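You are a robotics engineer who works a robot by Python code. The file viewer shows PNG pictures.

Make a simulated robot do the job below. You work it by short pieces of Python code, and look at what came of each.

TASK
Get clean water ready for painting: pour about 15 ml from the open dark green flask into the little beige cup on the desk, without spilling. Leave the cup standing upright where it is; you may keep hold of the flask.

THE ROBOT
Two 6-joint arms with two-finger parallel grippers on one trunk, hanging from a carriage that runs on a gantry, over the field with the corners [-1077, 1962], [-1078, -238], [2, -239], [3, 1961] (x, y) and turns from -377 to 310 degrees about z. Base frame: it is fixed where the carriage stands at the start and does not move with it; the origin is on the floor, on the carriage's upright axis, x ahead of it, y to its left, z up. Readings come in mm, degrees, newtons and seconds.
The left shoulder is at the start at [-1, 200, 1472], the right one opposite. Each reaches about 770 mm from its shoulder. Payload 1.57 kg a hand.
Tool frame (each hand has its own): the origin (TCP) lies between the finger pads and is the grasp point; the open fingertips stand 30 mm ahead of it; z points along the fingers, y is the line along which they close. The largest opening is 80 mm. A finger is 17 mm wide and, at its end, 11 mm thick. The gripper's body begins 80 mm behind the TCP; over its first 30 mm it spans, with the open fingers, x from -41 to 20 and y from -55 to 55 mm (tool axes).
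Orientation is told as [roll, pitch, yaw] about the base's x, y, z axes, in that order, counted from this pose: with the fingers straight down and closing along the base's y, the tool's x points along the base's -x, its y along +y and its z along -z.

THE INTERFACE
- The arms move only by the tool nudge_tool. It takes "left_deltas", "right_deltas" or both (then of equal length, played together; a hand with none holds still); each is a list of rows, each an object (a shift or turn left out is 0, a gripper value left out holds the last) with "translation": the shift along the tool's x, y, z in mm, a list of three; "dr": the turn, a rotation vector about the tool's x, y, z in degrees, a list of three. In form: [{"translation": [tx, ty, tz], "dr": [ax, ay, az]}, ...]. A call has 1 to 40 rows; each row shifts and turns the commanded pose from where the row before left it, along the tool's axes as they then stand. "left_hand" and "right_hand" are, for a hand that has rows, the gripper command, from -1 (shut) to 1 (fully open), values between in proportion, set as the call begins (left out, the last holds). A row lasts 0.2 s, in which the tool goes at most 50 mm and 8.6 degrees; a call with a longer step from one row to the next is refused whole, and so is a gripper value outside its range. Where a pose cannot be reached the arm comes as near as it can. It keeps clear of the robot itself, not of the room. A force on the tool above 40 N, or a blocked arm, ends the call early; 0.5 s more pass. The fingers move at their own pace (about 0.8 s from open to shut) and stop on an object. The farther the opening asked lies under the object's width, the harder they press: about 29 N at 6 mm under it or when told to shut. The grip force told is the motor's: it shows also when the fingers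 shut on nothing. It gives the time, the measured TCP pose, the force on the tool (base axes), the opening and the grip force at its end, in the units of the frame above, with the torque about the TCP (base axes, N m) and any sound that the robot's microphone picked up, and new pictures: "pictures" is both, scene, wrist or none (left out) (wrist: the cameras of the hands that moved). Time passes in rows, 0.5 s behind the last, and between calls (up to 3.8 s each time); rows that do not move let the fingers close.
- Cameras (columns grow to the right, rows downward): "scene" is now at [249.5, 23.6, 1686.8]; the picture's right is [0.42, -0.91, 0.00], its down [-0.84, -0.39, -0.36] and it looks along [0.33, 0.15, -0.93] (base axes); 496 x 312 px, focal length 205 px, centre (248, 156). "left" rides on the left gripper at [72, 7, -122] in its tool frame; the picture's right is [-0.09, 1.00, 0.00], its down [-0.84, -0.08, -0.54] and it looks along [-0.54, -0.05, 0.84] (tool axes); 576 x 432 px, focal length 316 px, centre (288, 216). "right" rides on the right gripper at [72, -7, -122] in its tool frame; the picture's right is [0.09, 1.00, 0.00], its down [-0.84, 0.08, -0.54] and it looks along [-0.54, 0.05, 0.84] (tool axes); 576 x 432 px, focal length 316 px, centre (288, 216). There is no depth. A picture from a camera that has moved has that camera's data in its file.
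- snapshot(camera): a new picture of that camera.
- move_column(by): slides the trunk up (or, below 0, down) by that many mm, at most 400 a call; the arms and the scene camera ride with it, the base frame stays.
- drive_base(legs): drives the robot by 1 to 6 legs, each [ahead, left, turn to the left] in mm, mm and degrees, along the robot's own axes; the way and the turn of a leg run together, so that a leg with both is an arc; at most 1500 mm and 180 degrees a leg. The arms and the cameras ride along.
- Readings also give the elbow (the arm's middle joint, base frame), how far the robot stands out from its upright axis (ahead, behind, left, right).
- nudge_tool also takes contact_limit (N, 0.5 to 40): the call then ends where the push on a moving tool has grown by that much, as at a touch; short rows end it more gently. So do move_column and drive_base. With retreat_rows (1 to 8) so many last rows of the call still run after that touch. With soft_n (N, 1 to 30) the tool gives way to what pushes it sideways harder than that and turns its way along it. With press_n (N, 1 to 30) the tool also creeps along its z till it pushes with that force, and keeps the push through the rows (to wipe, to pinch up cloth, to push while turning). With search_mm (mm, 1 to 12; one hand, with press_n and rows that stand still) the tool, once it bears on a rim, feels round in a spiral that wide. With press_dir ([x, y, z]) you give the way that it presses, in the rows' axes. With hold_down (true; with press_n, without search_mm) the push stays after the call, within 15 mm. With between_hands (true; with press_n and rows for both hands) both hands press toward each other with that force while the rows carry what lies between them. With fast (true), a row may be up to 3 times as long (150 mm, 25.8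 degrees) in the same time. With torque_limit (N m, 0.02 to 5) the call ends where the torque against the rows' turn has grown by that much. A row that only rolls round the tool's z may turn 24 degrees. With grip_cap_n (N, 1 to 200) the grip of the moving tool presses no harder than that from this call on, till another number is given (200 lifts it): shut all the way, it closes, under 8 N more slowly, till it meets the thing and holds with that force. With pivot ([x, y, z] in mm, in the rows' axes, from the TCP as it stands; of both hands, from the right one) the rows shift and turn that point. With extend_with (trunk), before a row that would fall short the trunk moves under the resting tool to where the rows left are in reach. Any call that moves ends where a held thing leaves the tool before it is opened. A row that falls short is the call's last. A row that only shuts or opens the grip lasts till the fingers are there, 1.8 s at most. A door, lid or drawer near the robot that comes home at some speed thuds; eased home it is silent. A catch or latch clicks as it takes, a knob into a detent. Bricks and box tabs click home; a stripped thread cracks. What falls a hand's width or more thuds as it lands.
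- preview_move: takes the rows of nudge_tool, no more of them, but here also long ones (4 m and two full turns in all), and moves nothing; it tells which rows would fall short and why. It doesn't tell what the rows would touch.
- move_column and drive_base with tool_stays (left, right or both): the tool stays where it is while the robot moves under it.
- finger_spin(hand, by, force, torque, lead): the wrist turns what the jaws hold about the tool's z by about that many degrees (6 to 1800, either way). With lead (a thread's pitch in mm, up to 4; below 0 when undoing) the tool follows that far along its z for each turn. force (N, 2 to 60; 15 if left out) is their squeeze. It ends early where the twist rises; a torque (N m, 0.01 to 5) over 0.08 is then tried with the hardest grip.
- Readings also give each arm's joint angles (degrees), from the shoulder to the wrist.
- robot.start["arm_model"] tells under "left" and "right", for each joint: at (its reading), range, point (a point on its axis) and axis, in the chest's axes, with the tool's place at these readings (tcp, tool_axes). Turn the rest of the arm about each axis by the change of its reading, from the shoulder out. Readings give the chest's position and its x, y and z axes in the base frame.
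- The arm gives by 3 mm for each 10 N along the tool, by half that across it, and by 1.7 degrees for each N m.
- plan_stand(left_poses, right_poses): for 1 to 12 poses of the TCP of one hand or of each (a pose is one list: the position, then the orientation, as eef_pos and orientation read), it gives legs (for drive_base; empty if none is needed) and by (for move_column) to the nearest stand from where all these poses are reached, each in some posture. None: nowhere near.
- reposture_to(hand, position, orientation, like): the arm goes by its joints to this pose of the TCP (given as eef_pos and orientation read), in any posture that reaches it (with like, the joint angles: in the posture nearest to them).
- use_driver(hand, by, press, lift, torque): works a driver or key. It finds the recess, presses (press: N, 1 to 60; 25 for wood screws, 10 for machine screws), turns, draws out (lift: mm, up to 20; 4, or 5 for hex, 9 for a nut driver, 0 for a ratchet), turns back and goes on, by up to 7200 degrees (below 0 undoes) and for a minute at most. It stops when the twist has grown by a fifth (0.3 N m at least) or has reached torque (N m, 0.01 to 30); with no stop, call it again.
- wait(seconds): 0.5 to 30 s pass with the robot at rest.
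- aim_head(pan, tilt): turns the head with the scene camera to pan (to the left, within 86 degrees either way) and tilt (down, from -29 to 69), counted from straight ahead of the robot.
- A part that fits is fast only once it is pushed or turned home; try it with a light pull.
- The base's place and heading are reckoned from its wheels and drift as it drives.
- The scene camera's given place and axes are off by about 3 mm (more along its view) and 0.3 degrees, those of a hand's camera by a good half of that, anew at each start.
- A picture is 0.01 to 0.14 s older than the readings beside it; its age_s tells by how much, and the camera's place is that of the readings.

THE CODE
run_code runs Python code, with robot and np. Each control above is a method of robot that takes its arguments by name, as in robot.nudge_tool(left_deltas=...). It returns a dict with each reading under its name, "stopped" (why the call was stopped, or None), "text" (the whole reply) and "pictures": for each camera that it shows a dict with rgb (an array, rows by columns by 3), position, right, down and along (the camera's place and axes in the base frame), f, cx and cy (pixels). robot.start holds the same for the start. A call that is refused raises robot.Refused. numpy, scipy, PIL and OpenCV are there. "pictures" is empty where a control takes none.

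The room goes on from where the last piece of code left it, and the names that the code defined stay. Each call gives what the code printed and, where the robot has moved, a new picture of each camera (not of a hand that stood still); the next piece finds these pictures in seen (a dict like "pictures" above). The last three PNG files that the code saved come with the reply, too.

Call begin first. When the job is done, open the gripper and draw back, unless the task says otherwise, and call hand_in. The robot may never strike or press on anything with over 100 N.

Request:
begin()

```text
The code runs in /workdir/runs/start0.
t: 0.0
left_eef_pos: [520.2, 199.9, 1096.2]
left_orientation: [0.0, -57.3, -0.1]
left_contact_force: [-0.8, 0.2, -0.1]
left_torque: [-0.03, 0.02, 0.0]
left_finger_gap: 79.8
left_gripper_force: 0.1
left_joint angles: [0.0, 12.1, 0.0, 94.4, 0.0, -49.2, 0.0]
left_elbow: [97.0, 201.2, 1183.9]
right_eef_pos: [488.3, -377.3, 1121.6]
right_orientation: [-28.2, -52.3, 14.1]
right_contact_force: [0.1, 0.5, 0.7]
right_torque: [-0.01, -0.01, 0.0]
right_finger_gap: 80.0
right_gripper_force: 0.0
right_joint angles: [20.0, 13.0, 0.0, 99.2, -0.1, -54.9, -20.0]
right_elbow: [94.8, -235.6, 1183.2]
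trunk travel left (down, up): [-551.0, 85.0]
robot x, y, heading: [-4.2, -0.1, -0.0]
stands out: [551.0, 94.0, 263.0, 436.0]
chest position: [-1.0, -0.7, 1471.5]
chest axes: [[1.0, 0.0, 0.0], [0.0, 1.0, 0.0], [0.0, 0.0, 1.0]]
head pan, tilt: [25.0, 68.8]
at 0 s; pictures: scene, right, left
```

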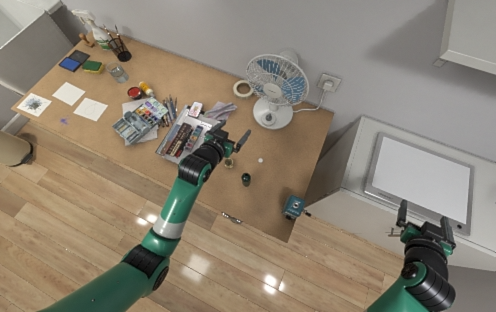

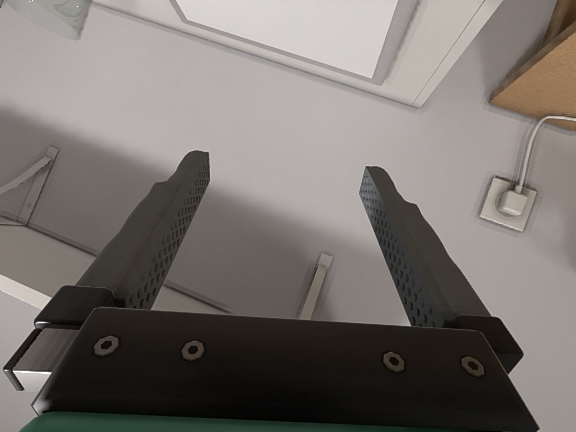

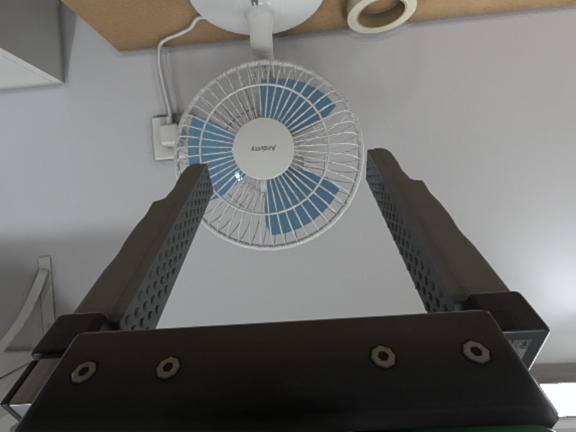

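```python
import numpy as np, cv2, json
from PIL import Image
st=robot.start
print(st.keys())
print(json.dumps(st['arm_model'],default=lambda o:np.round(o,3).tolist()))
p=st['pictures']['scene']
print({k:v for k,v in p.items() if k!='rgb'})
im=Image.fromarray(p['rgb'])
im.resize((1488,936),Image.LANCZOS).save('s0.png')
im.crop((190,120,320,230)).resize((1170,990),Image.BICUBIC).save('s1.png')
```

```text
dict_keys(['stopped', 'text', 't', 'left_eef_pos', 'left_orientation', 'left_contact_force', 'left_torque', 'left_finger_gap', 'left_gripper_force', 'left_joint angles', 'left_elbow', 'right_eef_pos', 'right_orientation', 'right_contact_force', 'right_torque', 'right_finger_gap', 'right_gripper_force', 'right_joint angles', 'right_elbow', 'trunk travel left (down, up)', 'robot x, y, heading', 'stands out', 'chest position', 'chest axes', 'head pan, tilt', 'pictures', 'arm_model'])
{"left": {"at": [0.0, 12.14, 0.0, 94.37, 0.02, -49.17, -0.03], "range": [[-107.0, 107.0], [-66.0, 124.0], [0.0, 0.0], [2.0, 147.0], [-164.0, 164.0], [-55.0, 115.0], [-172.0, 172.0]], "point": [[0.0, 199.6, 95.2], [0.0, 199.6, 0.0], [19.1, 199.6, -88.8], [96.4, 199.6, -289.1], [178.0, 199.6, -299.7], [331.3, 199.6, -254.3], [390.2, 199.6, -292.1]], "axis": [[0.0, 0.0, 1.0], [0.0001, -1.0, 0.0], [0.0, 0.0, 0.0], [0.0001, -1.0, 0.0], [-0.9588, 0.0, -0.2842], [0.0, -1.0, 0.0003], [-0.8419, 0.0002, 0.5397]], "slides": [false, false, false, false, false, false, false], "tcp": [520.7, 199.5, -375.7], "tool_axes": [[-0.5397, 0.0002, -0.8419], [0.0003, 1.0, 0.0001], [0.8419, -0.0002, -0.5397]]}, "right": {"at": [19.99, 13.05, 0.0, 99.24, -0.06, -54.92, -20.0], "range": [[-107.0, 107.0], [-66.0, 124.0], [0.0, 0.0], [2.0, 147.0], [-164.0, 164.0], [-55.0, 115.0], [-172.0, 172.0]], "point": [[0.0, -199.6,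 95.2], [0.0, -199.6, 0.0], [19.3, -206.6, -88.5], [94.9, -234.1, -287.5], [172.2, -262.2, -289.9], [311.2, -312.8, -229.3], [366.6, -333.0, -267.0]], "axis": [[0.0, 0.0, -1.0], [-0.3418, -0.9398, 0.0], [0.0, 0.0, 0.0], [-0.3418, -0.9398, 0.0], [0.8695, -0.3163, 0.3793], [-0.3422, -0.9396, 0.001], [0.7912, -0.2887, -0.5391]], "slides": [false, false, false, false, false, false, false], "tcp": [489.2, -377.7, -350.6], "tool_axes": [[-0.5933, -0.1487, -0.7911], [0.1482, 0.9458, -0.2889], [0.7912, -0.2887, -0.5391]]}}
{'position': array([ 249.5,   23.6, 1686.8]), 'right': array([ 0.4223, -0.9065,  0.    ]), 'down': array([-0.8449, -0.3936, -0.3624]), 'along': array([ 0.3285,  0.153 , -0.932 ]), 'f': 205.0, 'cx': 248.0, 'cy': 156.0, 'age_s': 0.044}
at 0 s; pictures: s0.png, s1.png
```

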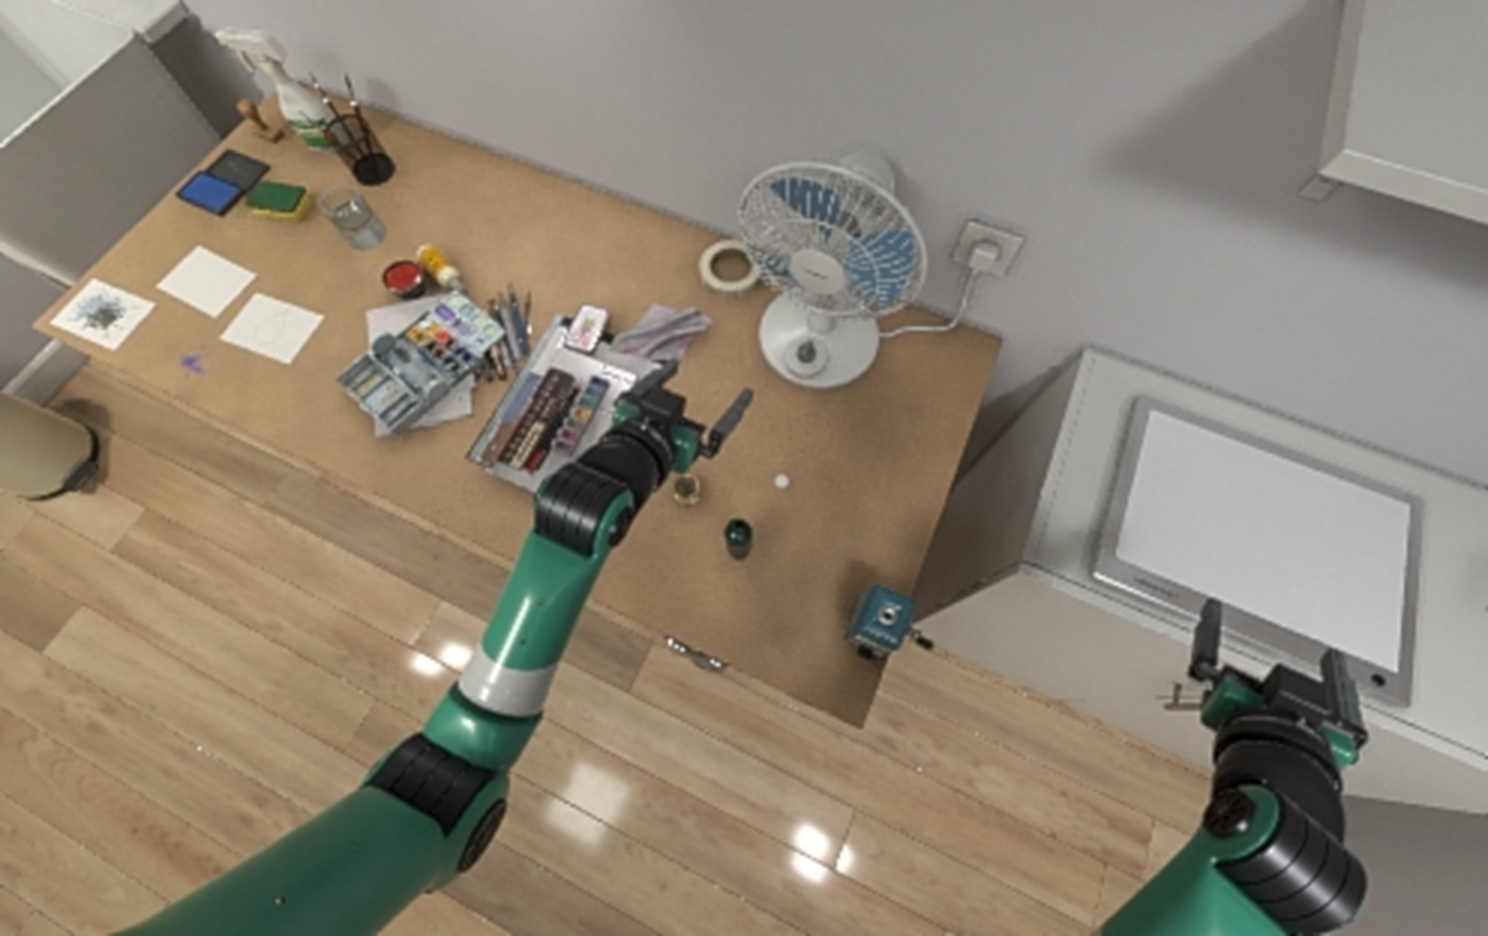

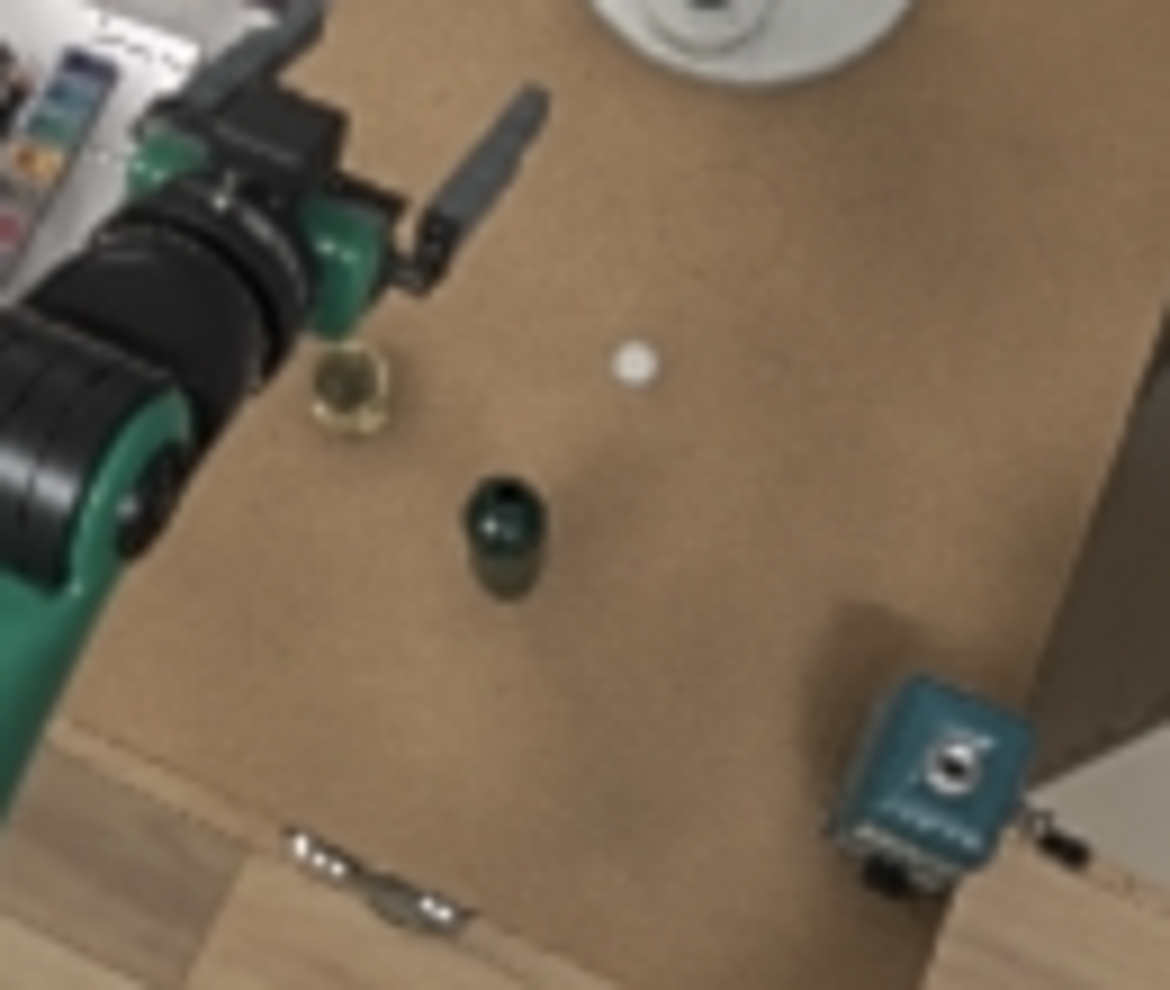

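```python
from scipy.spatial.transform import Rotation as Rot
from scipy.optimize import least_squares
np.set_printoptions(precision=3,suppress=True,linewidth=160)
R0=np.diag([-1.,1,-1])
def rpy2R(o): return Rot.from_euler('xyz',o,degrees=True).as_matrix()@R0
def R2rpy(R): return Rot.from_matrix(R@R0).as_euler('xyz',degrees=True)
S={'r':st}
def upd(r):
    S['r']=r; return r
def pose(h,r=None):
    r=r or S['r']; return np.array(r[h+'_eef_pos'],float), rpy2R(r[h+'_orientation'])
def ray(p,u,v):
    d=np.array(p['along'])+np.array(p['right'])*(u-p['cx'])/p['f']+np.array(p['down'])*(v-p['cy'])/p['f']
    return np.array(p['position'],float), d/np.linalg.norm(d)
def onz(p,u,v,z):
    o,d=ray(p,u,v); return o+d*(z-o[2])/d[2]
def proj(p,X):
    X=np.atleast_2d(X)-p['position']; z=X@p['along']
    return np.stack([p['cx']+p['f']*(X@p['right'])/z,p['cy']+p['f']*(X@p['down'])/z],1)
def tri(obs):
    A=np.zeros((3,3));b=np.zeros(3)
    for p,u,v in obs:
        o,d=ray(p,u,v);M=np.eye(3)-np.outer(d,d);A+=M;b+=M@o
    X=np.linalg.solve(A,b)
    return X,[np.linalg.norm(proj(p,X)[0]-[u,v]) for p,u,v in obs]
AM=st['arm_model']
def fk(h,q,allpts=False):
    m=AM[h]; R=np.eye(3); t=np.zeros(3); pts=[]
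    for i in range(7):
        a=np.array(m['axis'][i],float); p=np.array(m['point'][i],float)
        pts.append(R@p+t)
        if np.linalg.norm(a)<.5: continue
        Ri=Rot.from_rotvec(a/np.linalg.norm(a)*np.radians(q[i]-m['at'][i])).as_matrix()
        t=R@(p-Ri@p)+t; R=R@Ri
    P=R@np.array(m['tcp'])+t; RR=R@np.array(m['tool_axes']).T
    return (P,RR,np.array(pts)) if allpts else (P,RR)
idx=[0,1,3,4,5,6]
def ik(h,P,R,chest,Rc=np.eye(3),q0=None,n=12):
    Pc=Rc.T@(np.array(P)-chest); Rr=Rc.T@R
    rg=np.array(AM[h]['range'])[idx]
    def f(x):
        q=np.zeros(7);q[idx]=x;p,r=fk(h,q)
        return np.r_[p-Pc,Rot.from_matrix(r@Rr.T).as_rotvec()*200]
    out=[]; rs=np.random.RandomState(0)
    starts=[np.clip(np.array(q0)[idx],rg[:,0]+.01,rg[:,1]-.01)] if q0 is not None else [rs.uniform(rg[:,0],rg[:,1]) for _ in range(n)]
    for x0 in starts:
        s=least_squares(f,x0,bounds=(rg[:,0],rg[:,1]),max_nfev=60)
        if np.linalg.norm(s.fun)<1.5:
            q=np.zeros(7);q[idx]=s.x
            if not any(np.abs(q-o).max()<2 for o in out): out.append(q)
    return out
def show(r):
    print(r['text'])
def crop(p,box,s,name,gamma=1.0):
    a=p['rgb'] if isinstance(p,dict) else p
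    a=(255*(np.clip(a,0,255)/255.)**gamma).astype(np.uint8)
    im=Image.fromarray(a).crop(box); im.resize((int(im.width*s),int(im.height*s)),Image.BICUBIC).save(name)
P0=st['pictures']
for z in (720,750,780):
    print(z,onz(P0['scene'],246.3,183,z),onz(P0['scene'],229,164,z), onz(P0['scene'],333.5,113,z), onz(P0['scene'],287.5,242,z))
print(tri([(P0['scene'],333.5,113),(P0['left'],119,51),(P0['right'],488,103)]))
for i in range(3):
    r=upd(robot.wait(seconds=5)); print(r['left_contact_force'],r['left_torque'],r['right_contact_force'],r['right_torque'])
show(r)
```

```text
720 [460.398 130.843 720.   ] [511.486 250.097 720.   ] [1019.626 -137.367  720.   ] [ 298.93  -142.987  720.   ]
750 [453.854 127.515 750.   ] [503.357 243.068 750.   ] [ 995.728 -132.372  750.   ] [ 297.397 -137.818  750.   ]
780 [447.309 124.187 780.   ] [495.227 236.04  780.   ] [ 971.831 -127.377  780.   ] [ 295.863 -132.649  780.   ]
(array([ 999.834, -136.981,  745.217]), [np.float64(0.7504856055589864), np.float64(1.538995758887456), np.float64(1.6568307587013489)])
[-0.2, 0.2, 0.2] [0.04, 0.01, -0.02] [0.3, 0.0, -0.5] [0.05, 0.02, 0.03]
[0.1, 0.3, 0.0] [-0.02, 0.0, -0.04] [0.1, -0.4, -0.3] [-0.01, 0.01, 0.02]
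[0.0, 0.3, 0.9] [-0.02, 0.0, 0.01] [-0.2, 0.7, -0.7] [0.02, -0.03, -0.02]
t: 15.0
left_eef_pos: [520.2, 199.9, 1096.2]
left_orientation: [0.0, -57.3, -0.1]
left_contact_force: [0.0, 0.3, 0.9]
left_mean force: [0.07, 0.01, 0.02]
left_torque: [-0.02, 0.0, 0.01]
left_finger_gap: 79.8
left_gripper_force: 0.0
left_joint angles: [0.0, 12.1, 0.0, 94.4, 0.0, -49.2, 0.0]
left_elbow: [97.0, 201.2, 1183.9]
right_eef_pos: [488.2, -377.3, 1121.6]
right_orientation: [-28.2, -52.3, 14.1]
right_contact_force: [-0.2, 0.7, -0.7]
right_mean force: [-0.03, -0.05, -0.04]
right_torque: [0.02, -0.03, -0.02]
right_finger_gap: 80.0
right_gripper_force: 0.1
right_joint angles: [20.0, 13.0, 0.0, 99.2, -0.1, -54.9, -20.0]
right_elbow: [94.8, -235.6, 1183.2]
trunk travel left (down, up): [-551.0, 85.0]
robot x, y, heading: [-4.2, -0.1, -0.0]
stands out: [551.0, 94.0, 263.0, 436.0]
chest position: [-1.0, -0.7, 1471.5]
chest axes: [[1.0, 0.0, 0.0], [0.0, 1.0, 0.0], [0.0, 0.0, 1.0]]
head pan, tilt: [25.0, 68.8]
at 15 s; pictures: scene
```

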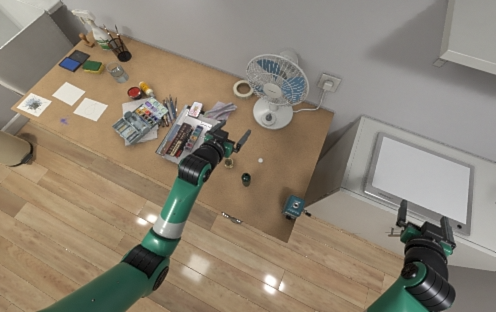

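```python
def rows_between(P1,R1,P2,R2,mm=30,deg=6,n=None):
    rv=Rot.from_matrix(R1.T@R2).as_rotvec()
    if n is None: n=max(1,int(np.ceil(max(np.linalg.norm(P2-P1)/mm,np.degrees(np.linalg.norm(rv))/deg))))
    rows=[];R=R1
    for i in range(n):
        rows.append({'translation':(R.T@((P2-P1)/n)).tolist(),'dr':np.degrees(rv/n).tolist()})
        R=R@Rot.from_rotvec(rv/n).as_matrix()
    return rows
def goto(h,P,R=None,mm=30,deg=6,preview=False,**kw):
    P1,R1=pose(h); R=R1 if R is None else R
    rows=rows_between(P1,R1,np.array(P,float),R,mm,deg)
    if preview: return robot.preview_move(**{h+'_deltas':rows[:40]})
    for k in range(0,len(rows),40):
        r=upd(robot.nudge_tool(**{h+'_deltas':rows[k:k+40]},**kw))
        if r['stopped']: print('STOPPED',r['stopped']); break
    return r
def brief(h,r=None):
    r=r or S['r']
    print(h,'t',r['t'],r[h+'_eef_pos'],r[h+'_orientation'],'q',r[h+'_joint angles'],'gap',r[h+'_finger_gap'],r[h+'_gripper_force'],'F',r[h+'_contact_force'],'chest',r['chest position'],r['stopped'])
print(goto('left',[420,185,950],rpy2R([0,0,0]),preview=True)['text'])
print(ik('left',[420,185,950],rpy2R([0,0,0]),np.array(st['chest position'])))
```

```text
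left hand would fall short: row 2, 3, 4, 5, 6, 7, 8, 9, 10 (row 2: joint 5 at its end (1 is at the shoulder); short by 17.0 mm and 6.0 degrees; no clear posture reaches the last pose from here; it does with the tool turned by [21.0, -21.0, 0.0] degrees about the base axes; with extend_with the robot looks for a place from which the rows are in reach)
[]
at 15 s; pictures: scene
```

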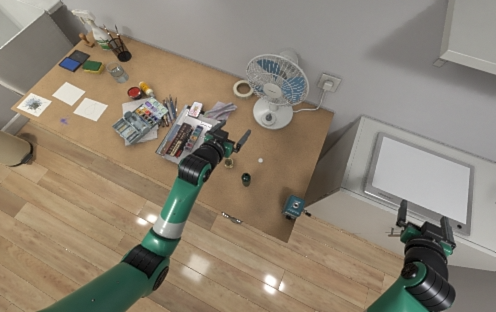

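```python
def Rtool(yaw,down,roll=0,top=True):
    # z heading yaw, pitched down; camera (+x) on top if top; roll about z
    y,d=np.radians(yaw),np.radians(down)
    z=np.array([np.cos(d)*np.cos(y),np.cos(d)*np.sin(y),-np.sin(d)])
    x=np.array([np.sin(d)*np.cos(y),np.sin(d)*np.sin(y),np.cos(d)])*(1 if top else -1)
    R=np.stack([x,np.cross(z,x),z],1)
    return R@Rot.from_rotvec([0,0,np.radians(roll)]).as_matrix()
for cz in (1471,1321,1171,1071):
  for cy in (200,300):
    for yaw in (0,20):
        ch=np.array([-1,cy,cz])
        print(cz,cy,yaw,'grasp',[q[idx].round().tolist() for q in ik('right',[454,128,800],Rtool(yaw,15),ch,n=8)],
          'pour',[q[idx].round().tolist() for q in ik('right',[503,180,830],Rtool(yaw,15,-95),ch,n=8)])
```

```text
1471 200 0 grasp [] pour []
1471 200 20 grasp [] pour []
1471 300 0 grasp [] pour []
1471 300 20 grasp [] pour []
1321 200 0 grasp [[-28.0, 16.0, 32.0, 51.0, 36.0, 143.0], [-28.0, 16.0, 32.0, -129.0, -36.0, -37.0]] pour []
1321 200 20 grasp [[-12.0, 12.0, 40.0, 161.0, -25.0, 15.0], [-12.0, 12.0, 40.0, -19.0, 25.0, -165.0]] pour [[-19.0, 23.0, 30.0, -2.0, 22.0, 86.0]]
1321 300 0 grasp [[-7.0, 7.0, 47.0, 17.0, 22.0, 166.0], [-7.0, 7.0, 47.0, -163.0, -22.0, -14.0]] pour [[-16.0, 16.0, 43.0, 45.0, 21.0, 46.0], [-15.0, 16.0, 43.0, -135.0, -21.0, -134.0]]
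1321 300 20 grasp [[11.0, 11.0, 40.0, 123.0, -36.0, 43.0], [11.0, 11.0, 40.0, -57.0, 36.0, -137.0]] pour [[-1.0, 16.0, 42.0, -51.0, 24.0, 128.0], [-1.0, 16.0, 42.0, 129.0, -24.0, -52.0]]
1171 200 0 grasp [[-28.0, -0.0, 96.0, 127.0, 35.0, 56.0], [-28.0, -0.0, 96.0, -53.0, -35.0, -124.0]] pour [[-32.0, 13.0, 86.0, 127.0, 40.0, -40.0], [-32.0, 13.0, 86.0, -53.0, -40.0, 140.0]]
1171 200 20 grasp [[-12.0, -3.0, 99.0, 21.0, -22.0, 159.0], [-12.0, -3.0, 99.0, -159.0, 22.0, -21.0]] pour [[-19.0, 9.0, 92.0, 1.0, -26.0, 84.0]]
1171 300 0 grasp [[-7.0, -6.0, 102.0, 163.0, 22.0, 18.0], [-7.0, -6.0, 102.0, -17.0, -22.0, -162.0]] pour [[-15.0, 5.0, 97.0, 150.0, 31.0, -64.0], [-16.0, 5.0, 97.0, -30.0, -31.0, 116.0]]
1171 300 20 grasp [[11.0, -3.0, 99.0, 55.0, -37.0, 123.0], [11.0, -3.0, 99.0, -125.0, 37.0, -57.0]] pour [[-1.0, 6.0, 96.0, 36.0, -33.0, 49.0], [-1.0, 6.0, 96.0, -144.0, 33.0, -131.0]]
1071 200 0 grasp [[-28.0, 3.0, 117.0, 145.0, 52.0, 31.0], [-28.0, 3.0, 117.0, -35.0, -52.0, -149.0]] pour [[-32.0, 17.0, 105.0, 142.0, 56.0, -62.0]]
1071 200 20 grasp [[-12.0, 1.0, 120.0, 11.0, -46.0, 170.0]] pour [[-19.0, 14.0, 110.0, 1.0, -49.0, 84.0]]
1071 300 0 grasp [[-7.0, -3.0, 123.0, -9.0, -46.0, -172.0]] pour [[-16.0, 10.0, 115.0, -19.0, -53.0, 101.0], [-15.0, 10.0, 115.0, 161.0, 53.0, -79.0]]
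1071 300 20 grasp [[11.0, 0.0, 120.0, 37.0, -54.0, 147.0], [11.0, 0.0, 120.0, -143.0, 54.0, -33.0]] pour [[-1.0, 11.0, 115.0, 23.0, -53.0, 66.0], [-1.0, 11.0, 115.0, -157.0, 53.0, -114.0]]
at 15 s; pictures: none, as the robot has not moved
```

```python
r=upd(robot.drive_base(legs=[[0,200,0]]))
show(r)
P1=r['pictures']
ch=np.array(r['chest position'])
for h,P,R in (('right',[370,80,1220],Rtool(0,25)),('left',[420,350,1220],Rtool(-45,30))):
    print(h,[q.round().tolist() for q in ik(h,P,R,ch,n=16)])
```

```text
t: 16.8
left_eef_pos: [520.1, 400.3, 1096.9]
left_orientation: [0.0, -57.3, -0.1]
left_contact_force: [0.0, -0.9, -0.1]
left_torque: [0.0, -0.04, 0.02]
left_finger_gap: 79.8
left_gripper_force: 0.1
left_joint angles: [0.0, 12.1, 0.0, 94.4, 0.0, -49.2, 0.0]
left_elbow: [94.1, 399.8, 1183.0]
right_eef_pos: [488.7, -174.9, 1120.4]
right_orientation: [-28.2, -52.3, 14.1]
right_contact_force: [-0.3, -0.9, 0.6]
right_torque: [-0.02, 0.01, -0.04]
right_finger_gap: 80.0
right_gripper_force: 0.2
right_joint angles: [20.0, 13.0, 0.0, 99.2, -0.1, -54.9, -20.0]
right_elbow: [92.9, -34.0, 1184.6]
trunk travel left (down, up): [-551.0, 85.0]
robot x, y, heading: [-3.1, 201.8, 0.3]
stands out: [551.0, 94.0, 263.0, 436.0]
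chest position: [-0.8, 202.0, 1471.6]
chest axes: [[1.0, 0.0, 0.0], [0.0, 1.0, 0.0], [0.0, 0.0, 1.0]]
head pan, tilt: [25.0, 68.8]
right [[-25.0, -7.0, 0.0, 143.0, 157.0, 75.0, 17.0]]
left [[17.0, 15.0, 0.0, 121.0, -130.0, 94.0, -38.0]]
at 17 s; pictures: scene, right, left
```

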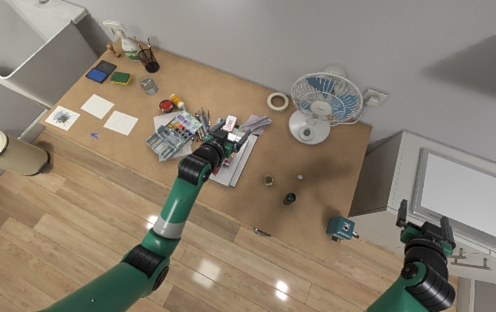

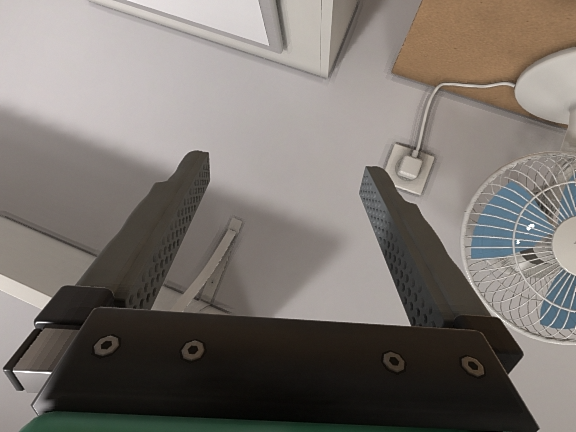

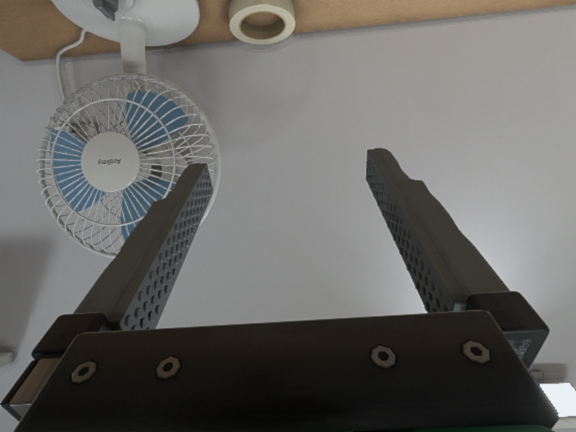

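```python
ch=np.array(S['r']['chest position'])
for h,P,R,like in (('right',[390,40,1170],Rtool(10,25),[-20,0,0,130,155,65,17]),('left',[430,370,1170],Rtool(-45,30),[17,15,0,110,-130,85,-38])):
    q=ik(h,P,R,ch,q0=like); print(h,q)
    try:
        r=upd(robot.reposture_to(hand=h,position=P,orientation=R2rpy(R).tolist(),like=q[0].tolist()))
        brief(h)
    except robot.Refused as e: print('refused',e)
```

```text
right []
Traceback (most recent call last):
  File "code6", line 6, in <module>
    r=upd(robot.reposture_to(hand=h,position=P,orientation=R2rpy(R).tolist(),like=q[0].tolist()))
                                                                                  ~^^^
IndexError: list index out of range
at 17 s; pictures: none, as the robot has not moved
```

```python
for h,P,R,like in (('right',[390,70,1170],Rtool(-3,25),[-20,0,0,130,155,65,17]),('left',[430,370,1170],Rtool(-45,30),[17,15,0,110,-130,85,-38])):
    q=ik(h,P,R,ch,q0=like); print(h,q)
    if not q: continue
    try:
        r=upd(robot.reposture_to(hand=h,position=P,orientation=R2rpy(R).tolist(),like=q[0].tolist()))
        brief(h)
    except robot.Refused as e: print('refused',e)
```

```text
right [array([-22.689,  -8.817,   0.   , 131.253, 153.7  ,  62.437,  24.366])]
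right t 21.1 [390.4, 70.1, 1169.3] [0.2, 64.9, 177.1] q [-22.6, -8.6, 0.0, 131.2, 153.7, 62.7, 24.3] gap 80.0 0.1 F [-0.4, -0.1, 0.3] chest [-1.8, 201.5, 1471.4] None
left [array([  19.902,   12.11 ,    0.   ,  110.877, -128.294,   87.944,  -49.469])]
left t 25.1 [431.2, 370.2, 1170.8] [0.2, 60.1, 135.0] q [19.9, 12.3, 0.0, 110.6, -128.1, 87.9, -49.5] gap 79.8 0.1 F [0.0, -0.4, 0.3] chest [-1.7, 201.5, 1471.4] None
at 25 s; pictures: scene, right, left
```

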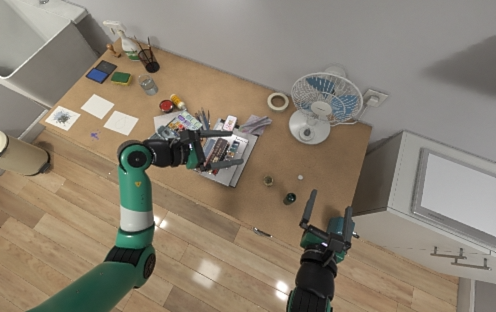

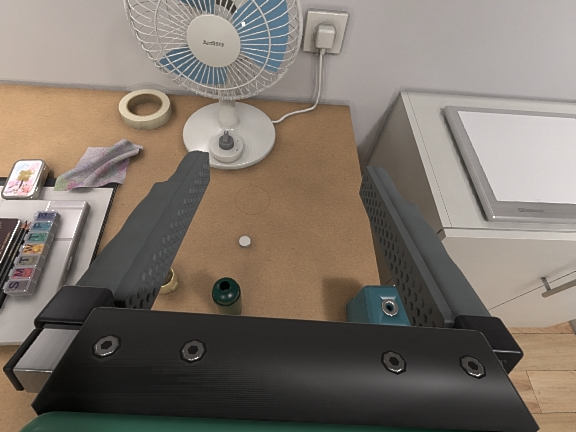

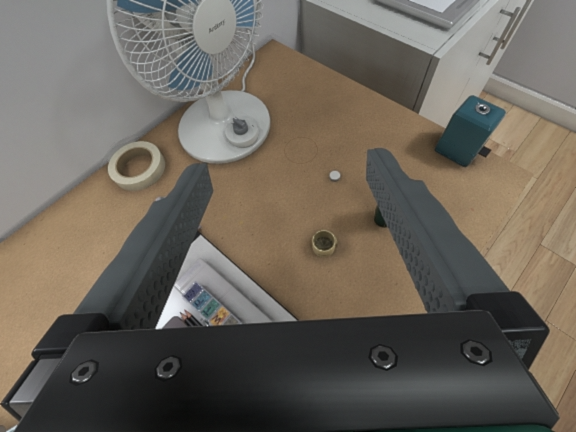

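```python
P2=dict(seen)
r=upd(robot.move_column(by=-260))
brief('left');brief('right')
r=upd(robot.aim_head(pan=0,tilt=65))
print(r['pictures'].keys())
```

```text
left t 28.9 [429.9, 369.0, 911.1] [0.2, 60.2, 134.8] q [19.8, 12.2, 0.0, 110.8, -128.1, 87.9, -49.4] gap 79.8 0.1 F [-0.6, -0.5, -0.4] chest [-0.5, 202.8, 1211.8] None
right t 28.9 [389.2, 70.6, 910.4] [0.2, 64.9, 177.1] q [-22.6, -8.7, 0.0, 131.4, 153.8, 62.8, 24.2] gap 80.0 0.2 F [-1.0, -0.4, 0.2] chest [-0.5, 202.8, 1211.8] None
dict_keys(['scene'])
at 30 s; pictures: scene, right, left
```

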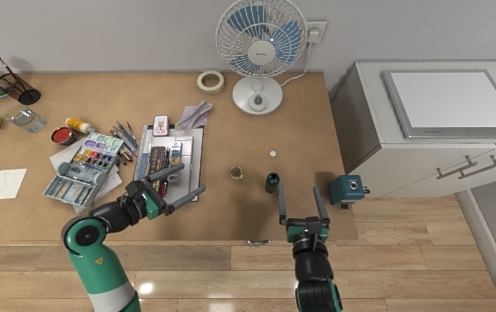

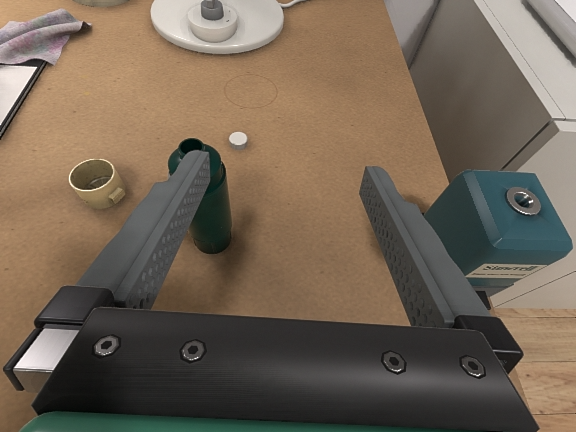

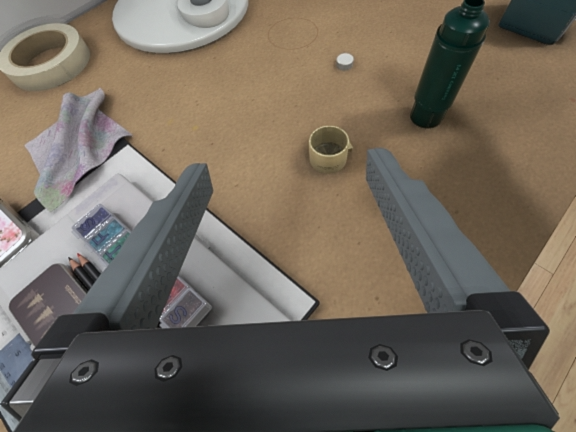

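```python
P3=dict(seen)
crop(P3['right'],(50,120,260,270),6,'a.png',0.7)
crop(P3['left'],(290,0,510,190),5.5,'b.png',0.7)
print(tri([(P3['right'],92,174),(P3['left'],329,140),(P2['left'],324,240)]))
print(tri([(P3['right'],191,145),(P2['right'],224,285),(P3['left'],474,0)]))
print(tri([(P3['right'],238,137.5),(P3['left'],345,59),(P2['left'],334.5,174.5),(P2['right'],244.5,241)]))
```

```text
(array([505.921, 241.618, 780.644]), [np.float64(1.5646470409481203), np.float64(0.31525278751194774), np.float64(0.7565250412826044)])
(array([455.653, 127.614, 877.401]), [np.float64(1.6071755500028166), np.float64(0.47800741491409054), np.float64(0.9394824748744045)])
(array([583.67 , 111.748, 760.363]), [np.float64(0.9333814226999693), np.float64(0.3225111757969433), np.float64(1.2584447150505986), np.float64(0.8693659549477228)])
at 30 s; pictures: a.png, b.png
```

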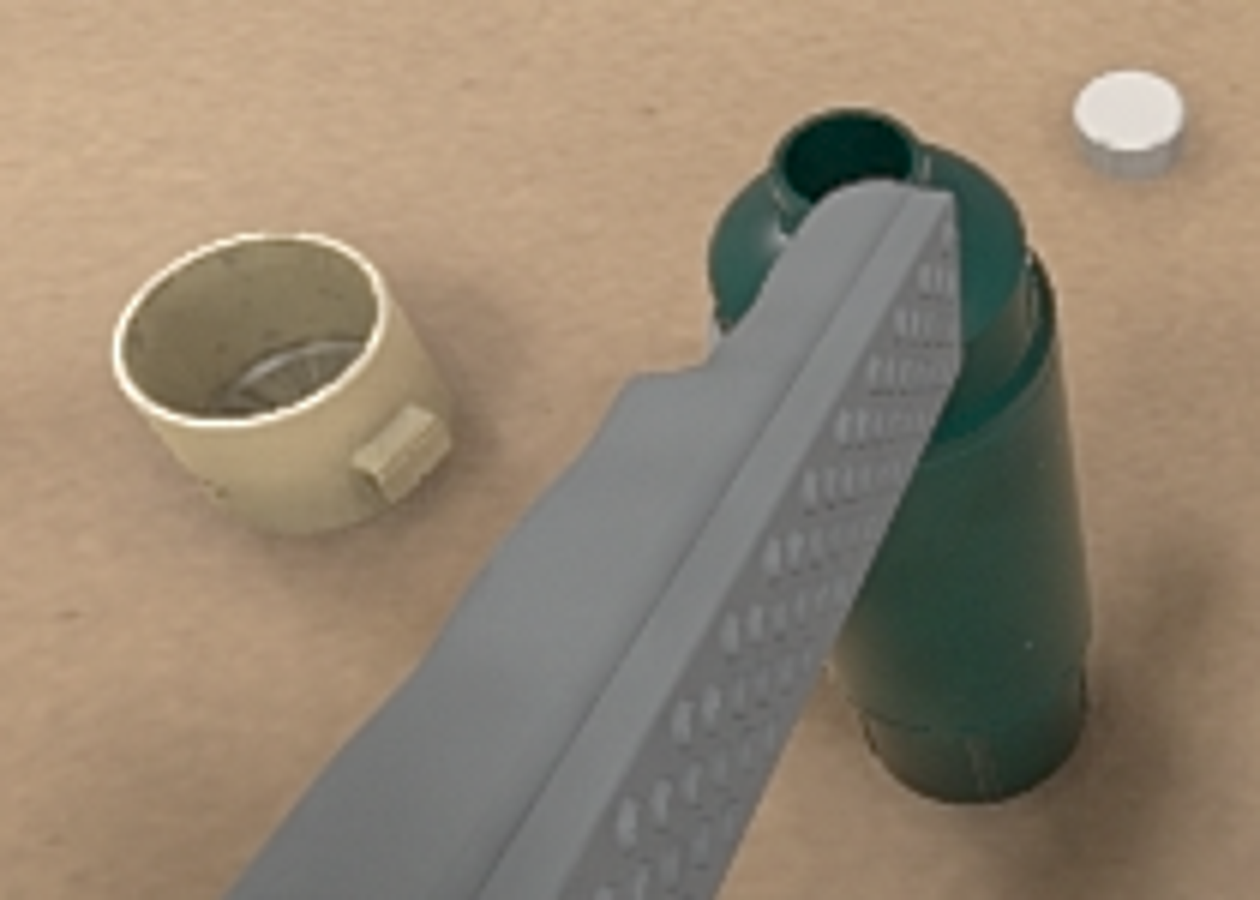

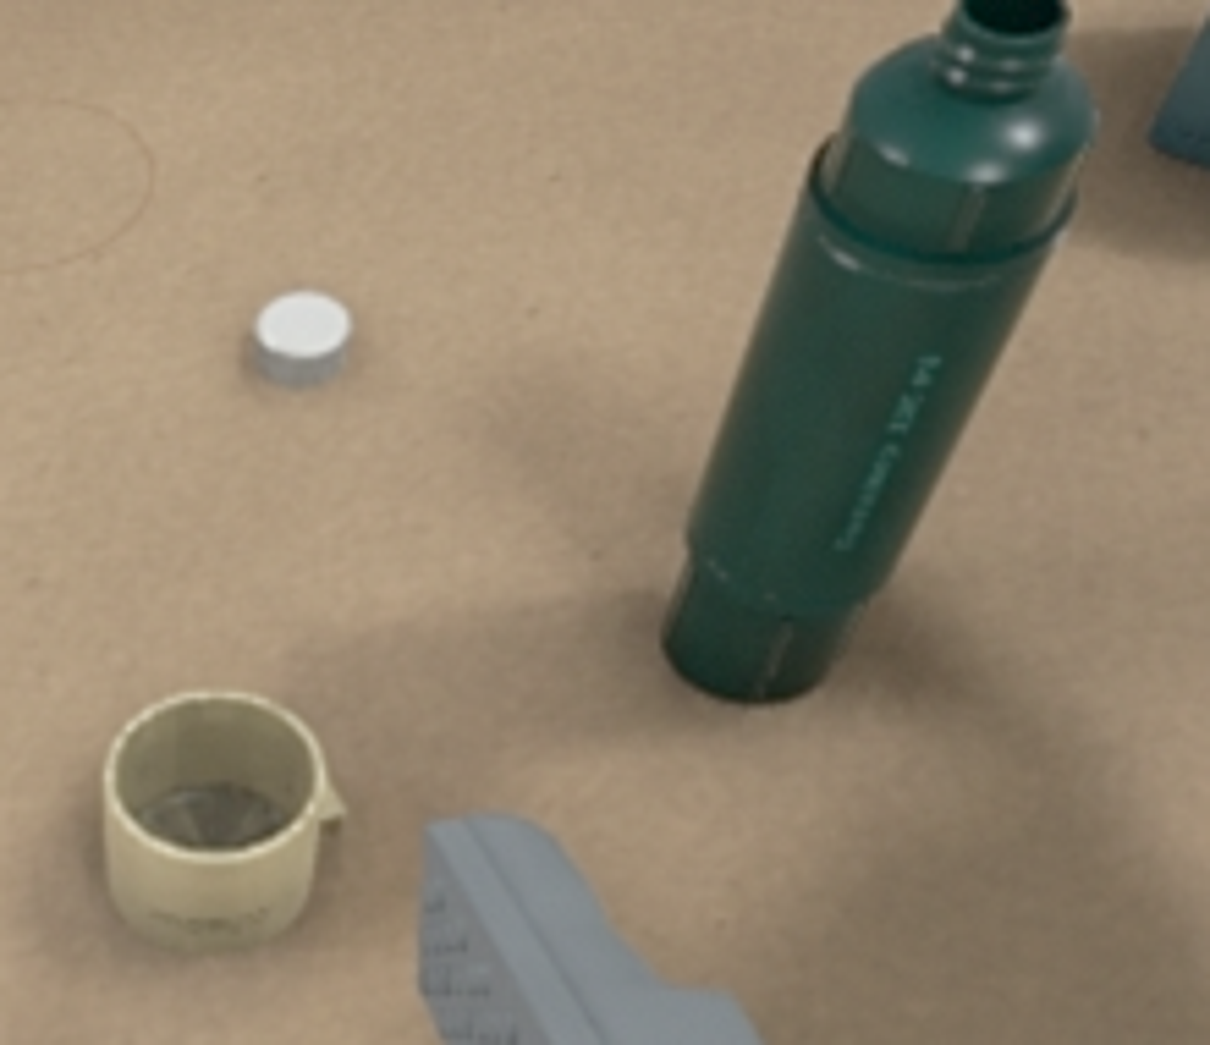

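```python
ch=np.array(S['r']['chest position'])
print(ik('right',[350,128,880],Rtool(0,15),ch,q0=S['r']['right_joint angles']))
print(ik('left',[475,275,850],Rtool(-45,40),ch,q0=S['r']['left_joint angles']))
print(goto('right',[350,128,880],Rtool(0,15),preview=True)['text'])
print(goto('left',[475,275,850],Rtool(-45,40),preview=True)['text'])
r=goto('right',[350,75,900],Rtool(-2,20),mm=20,deg=4)
r=goto('right',[350,128,880],Rtool(0,15),mm=20,deg=4);brief('right')
r=goto('left',[475,275,850],Rtool(-45,40),mm=20,deg=4);brief('left')
```

```text
[array([-43.132, -16.39 ,   0.   , 120.842, 122.866,  51.822,  57.356])]
[array([  -0.912,   17.741,    0.   ,   95.218, -146.536,   75.175,  -41.505])]
every row is in reach
every row is in reach
right t 32.5 [349.8, 126.7, 879.6] [-0.6, 75.1, 179.4] q [-43.0, -16.5, 0.0, 120.8, 122.8, 51.4, 57.6] gap 80.0 0.0 F [-0.3, -0.6, -0.2] chest [-0.5, 202.8, 1211.9] None
left t 34.4 [475.5, 275.5, 850.3] [0.0, 49.9, 135.6] q [-0.9, 17.9, 0.0, 95.2, -146.9, 75.2, -41.1] gap 79.8 0.2 F [-0.2, -0.4, 0.0] chest [-0.6, 202.9, 1211.9] None
at 34 s; pictures: scene, right, left
```

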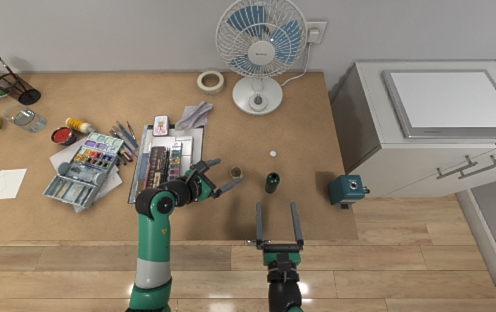

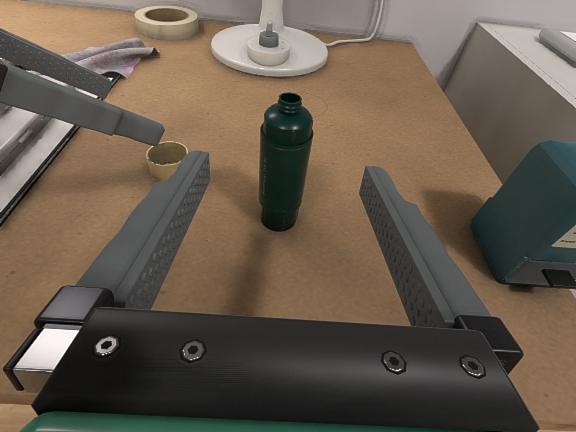

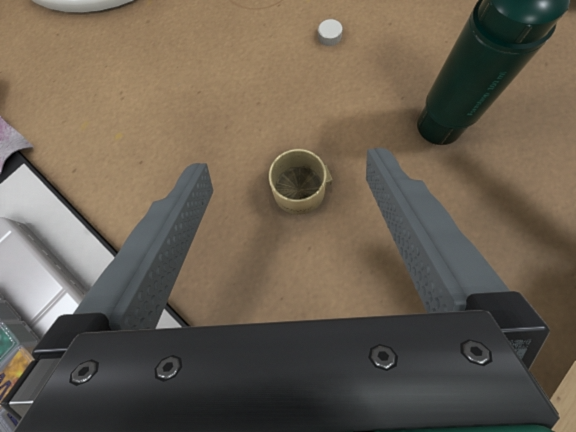

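```python
P4=dict(seen)
crop(P4['left'],(255,135,345,225),11,'a.png',0.7)
crop(P4['right'],(240,85,340,240),7,'b.png',0.6)
crop(P4['right'],(135,130,205,190),12,'c.png',0.8)
```

```text
at 34 s; pictures: a.png, b.png, c.png
```

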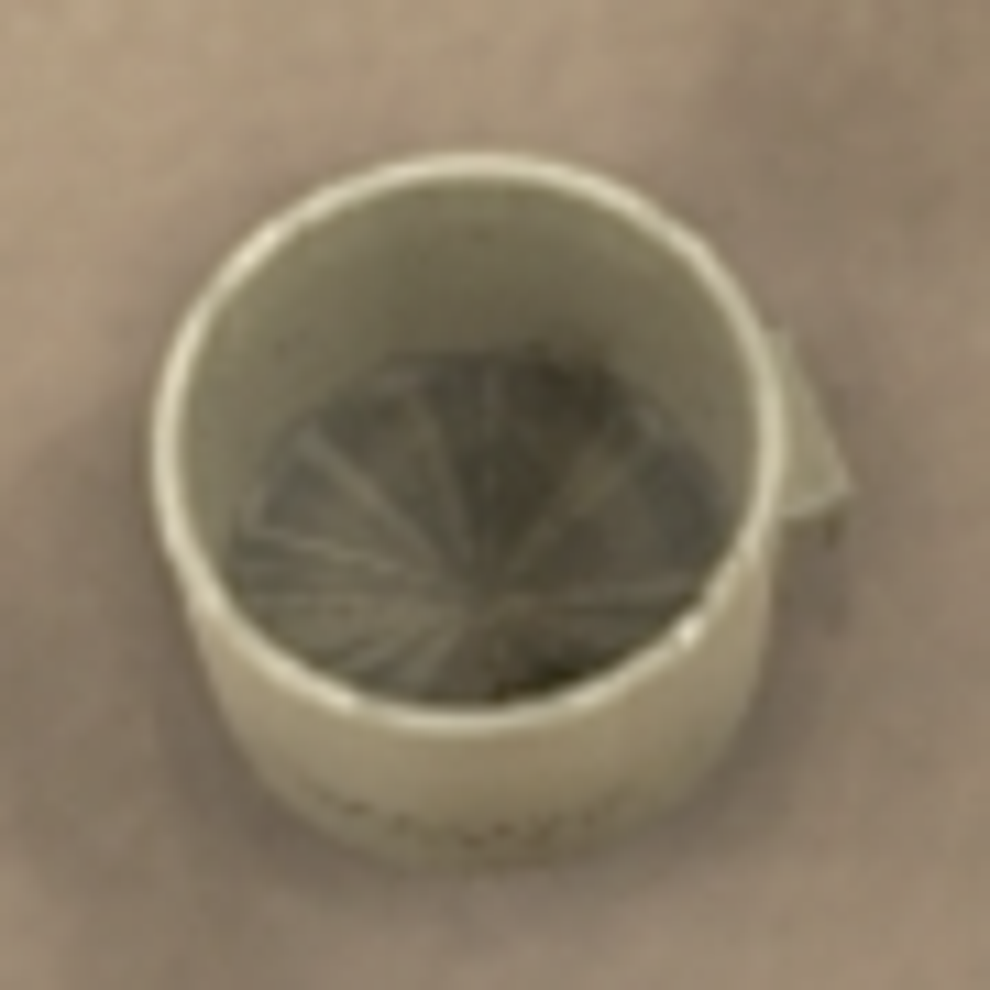

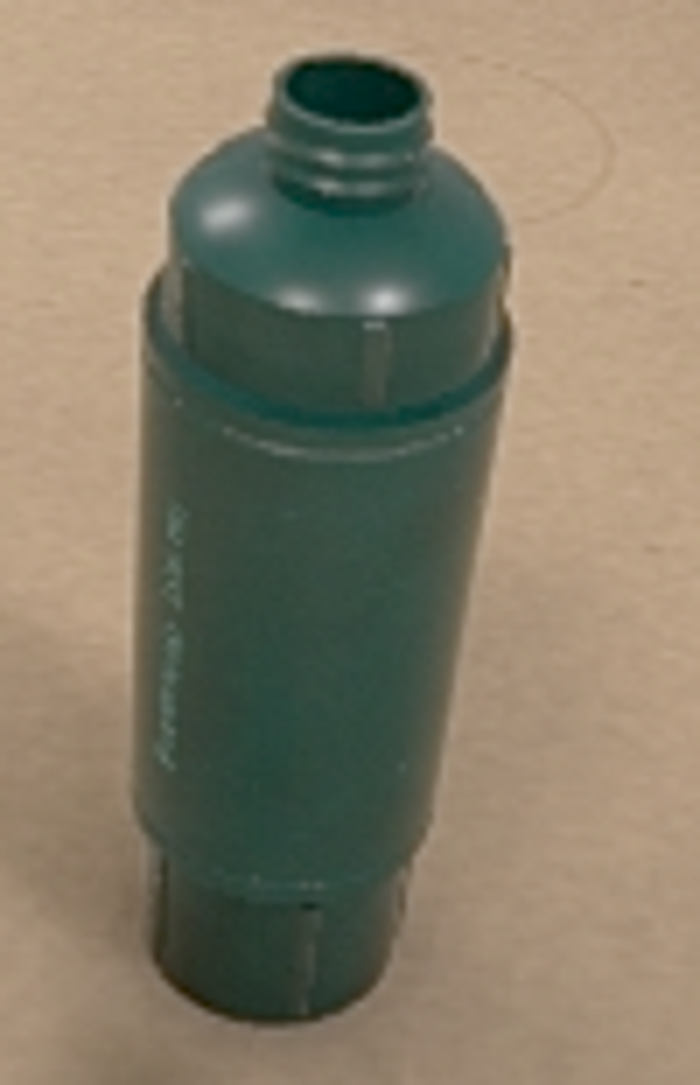

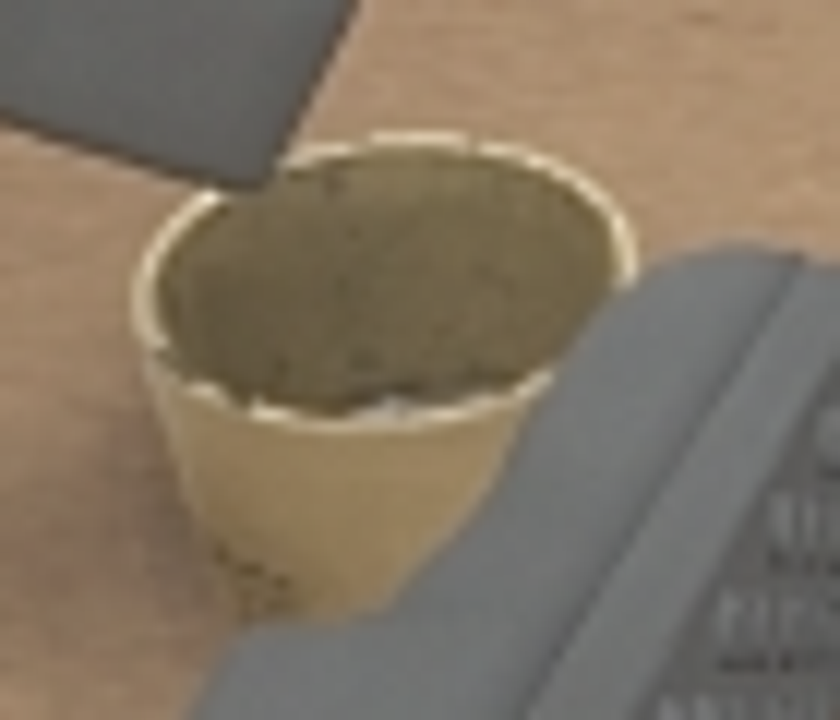

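```python
def pts(box,s,L): return [(box[0]+x/s,box[1]+y/s) for x,y in L]
def circ(c,r,n=np.array([0,0,1.]),N=360):
    n=np.array(n,float);n/=np.linalg.norm(n);a=np.cross(n,[1,0,0.]) if abs(n[0])<.9 else np.cross(n,[0,1.,0]);a/=np.linalg.norm(a);b=np.cross(n,a)
    t=np.linspace(0,2*np.pi,N,endpoint=False)[:,None]
    return np.array(c)+r*(np.cos(t)*a+np.sin(t)*b)
def fitcirc(obs,x0,fix={}):
    free=[i for i in range(4) if i not in fix]
    def full(y):
        x=np.array(x0,float);x[free]=y
        for k,v in fix.items(): x[k]=v
        return x
    def f(y):
        x=full(y);o=[]
        for p,L in obs:
            for u,v in L:
                X=onz(p,u,v,x[2]);o.append(np.hypot(*(X[:2]-x[:2]))-x[3])
        return o
    s=least_squares(f,np.array(x0,float)[free]); return full(s.x),np.round(s.fun,2)
o1=(P4['left'],pts((255,135),11,[(475,165),(165,450),(770,440),(460,718),(260,245),(690,250),(690,635),(250,645)]))
o2=(P4['right'],pts((135,130),12,[(420,138),(143,300),(628,265),(370,425),(200,395),(560,168)]))
o3=(P3['right'],pts((50,120),6,[(280,236),(118,350),(382,310),(210,422),(340,378),(170,275)]))
o4=(P3['left'],pts((290,0),5.5,[(215,695),(108,775),(322,775),(215,858)]))
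for ob in ([o1,o2,o3,o4],[o1,o4],[o2,o3]): print(fitcirc(ob,[505,241,781,18]))
m1=(P4['right'],pts((240,85),7,[(352,52),(273,92),(432,98),(350,135)]))
m2=(P3['right'],pts((50,120),6,[(850,108),(773,165),(922,155),(800,122),(900,122)]))
m3=(P3['left'],pts((290,0),5.5,[(1012,42),(955,8),(1068,12)]))
print('mouth',fitcirc([m1,m2,m3],[455,128,877,8]))
b1=(P4['right'],pts((240,85),7,[(270,1024),(153,950),(390,965),(200,1005),(340,1008)]))
b2=(P3['right'],pts((50,120),6,[(990,803),(900,778),(1060,765)]))
b3=(P3['left'],pts((290,0),5.5,[(755,702),(663,640),(815,685),(700,687)]))
print('foot',fitcirc([b1,b2,b3],[455,128,750,15]))
```

```text
(array([504.699, 241.611, 779.103,  19.265]), array([ 1.16,  0.05,  0.28, -1.04,  0.82,  0.93, -0.05, -0.42, -1.77,  0.03, -0.27,  1.8 ,  1.87, -1.3 , -0.03,  0.71, -1.17, -0.78, -1.82, -0.04,  1.5 ,
        1.26, -0.35, -1.38]))
(array([505.307, 241.136, 779.732,  19.434]), array([-0.1 , -0.34,  0.23, -0.23, -0.29,  0.12,  0.55, -0.02, -0.01,  0.84, -0.45, -0.31]))
(array([507.501, 244.153, 775.761,  19.303]), array([-0.16, -0.88,  0.94,  0.85,  0.57,  0.57, -0.04,  0.63, -0.64, -0.41, -1.21, -0.23]))
mouth (array([453.957, 126.591, 874.879,   8.069]), array([-2.17,  0.59, -0.43,  2.28,  1.24,  0.26, -0.71,  1.3 ,  0.35, -3.45,  1.24, -0.49]))
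foot (array([454.956, 126.48 , 751.835,  17.217]), array([ 1.35,  0.38,  0.34,  1.36,  0.51, -0.35,  0.19, -1.17, -1.23,  0.5 , -1.31, -0.59]))
at 34 s; pictures: none, as the robot has not moved
```

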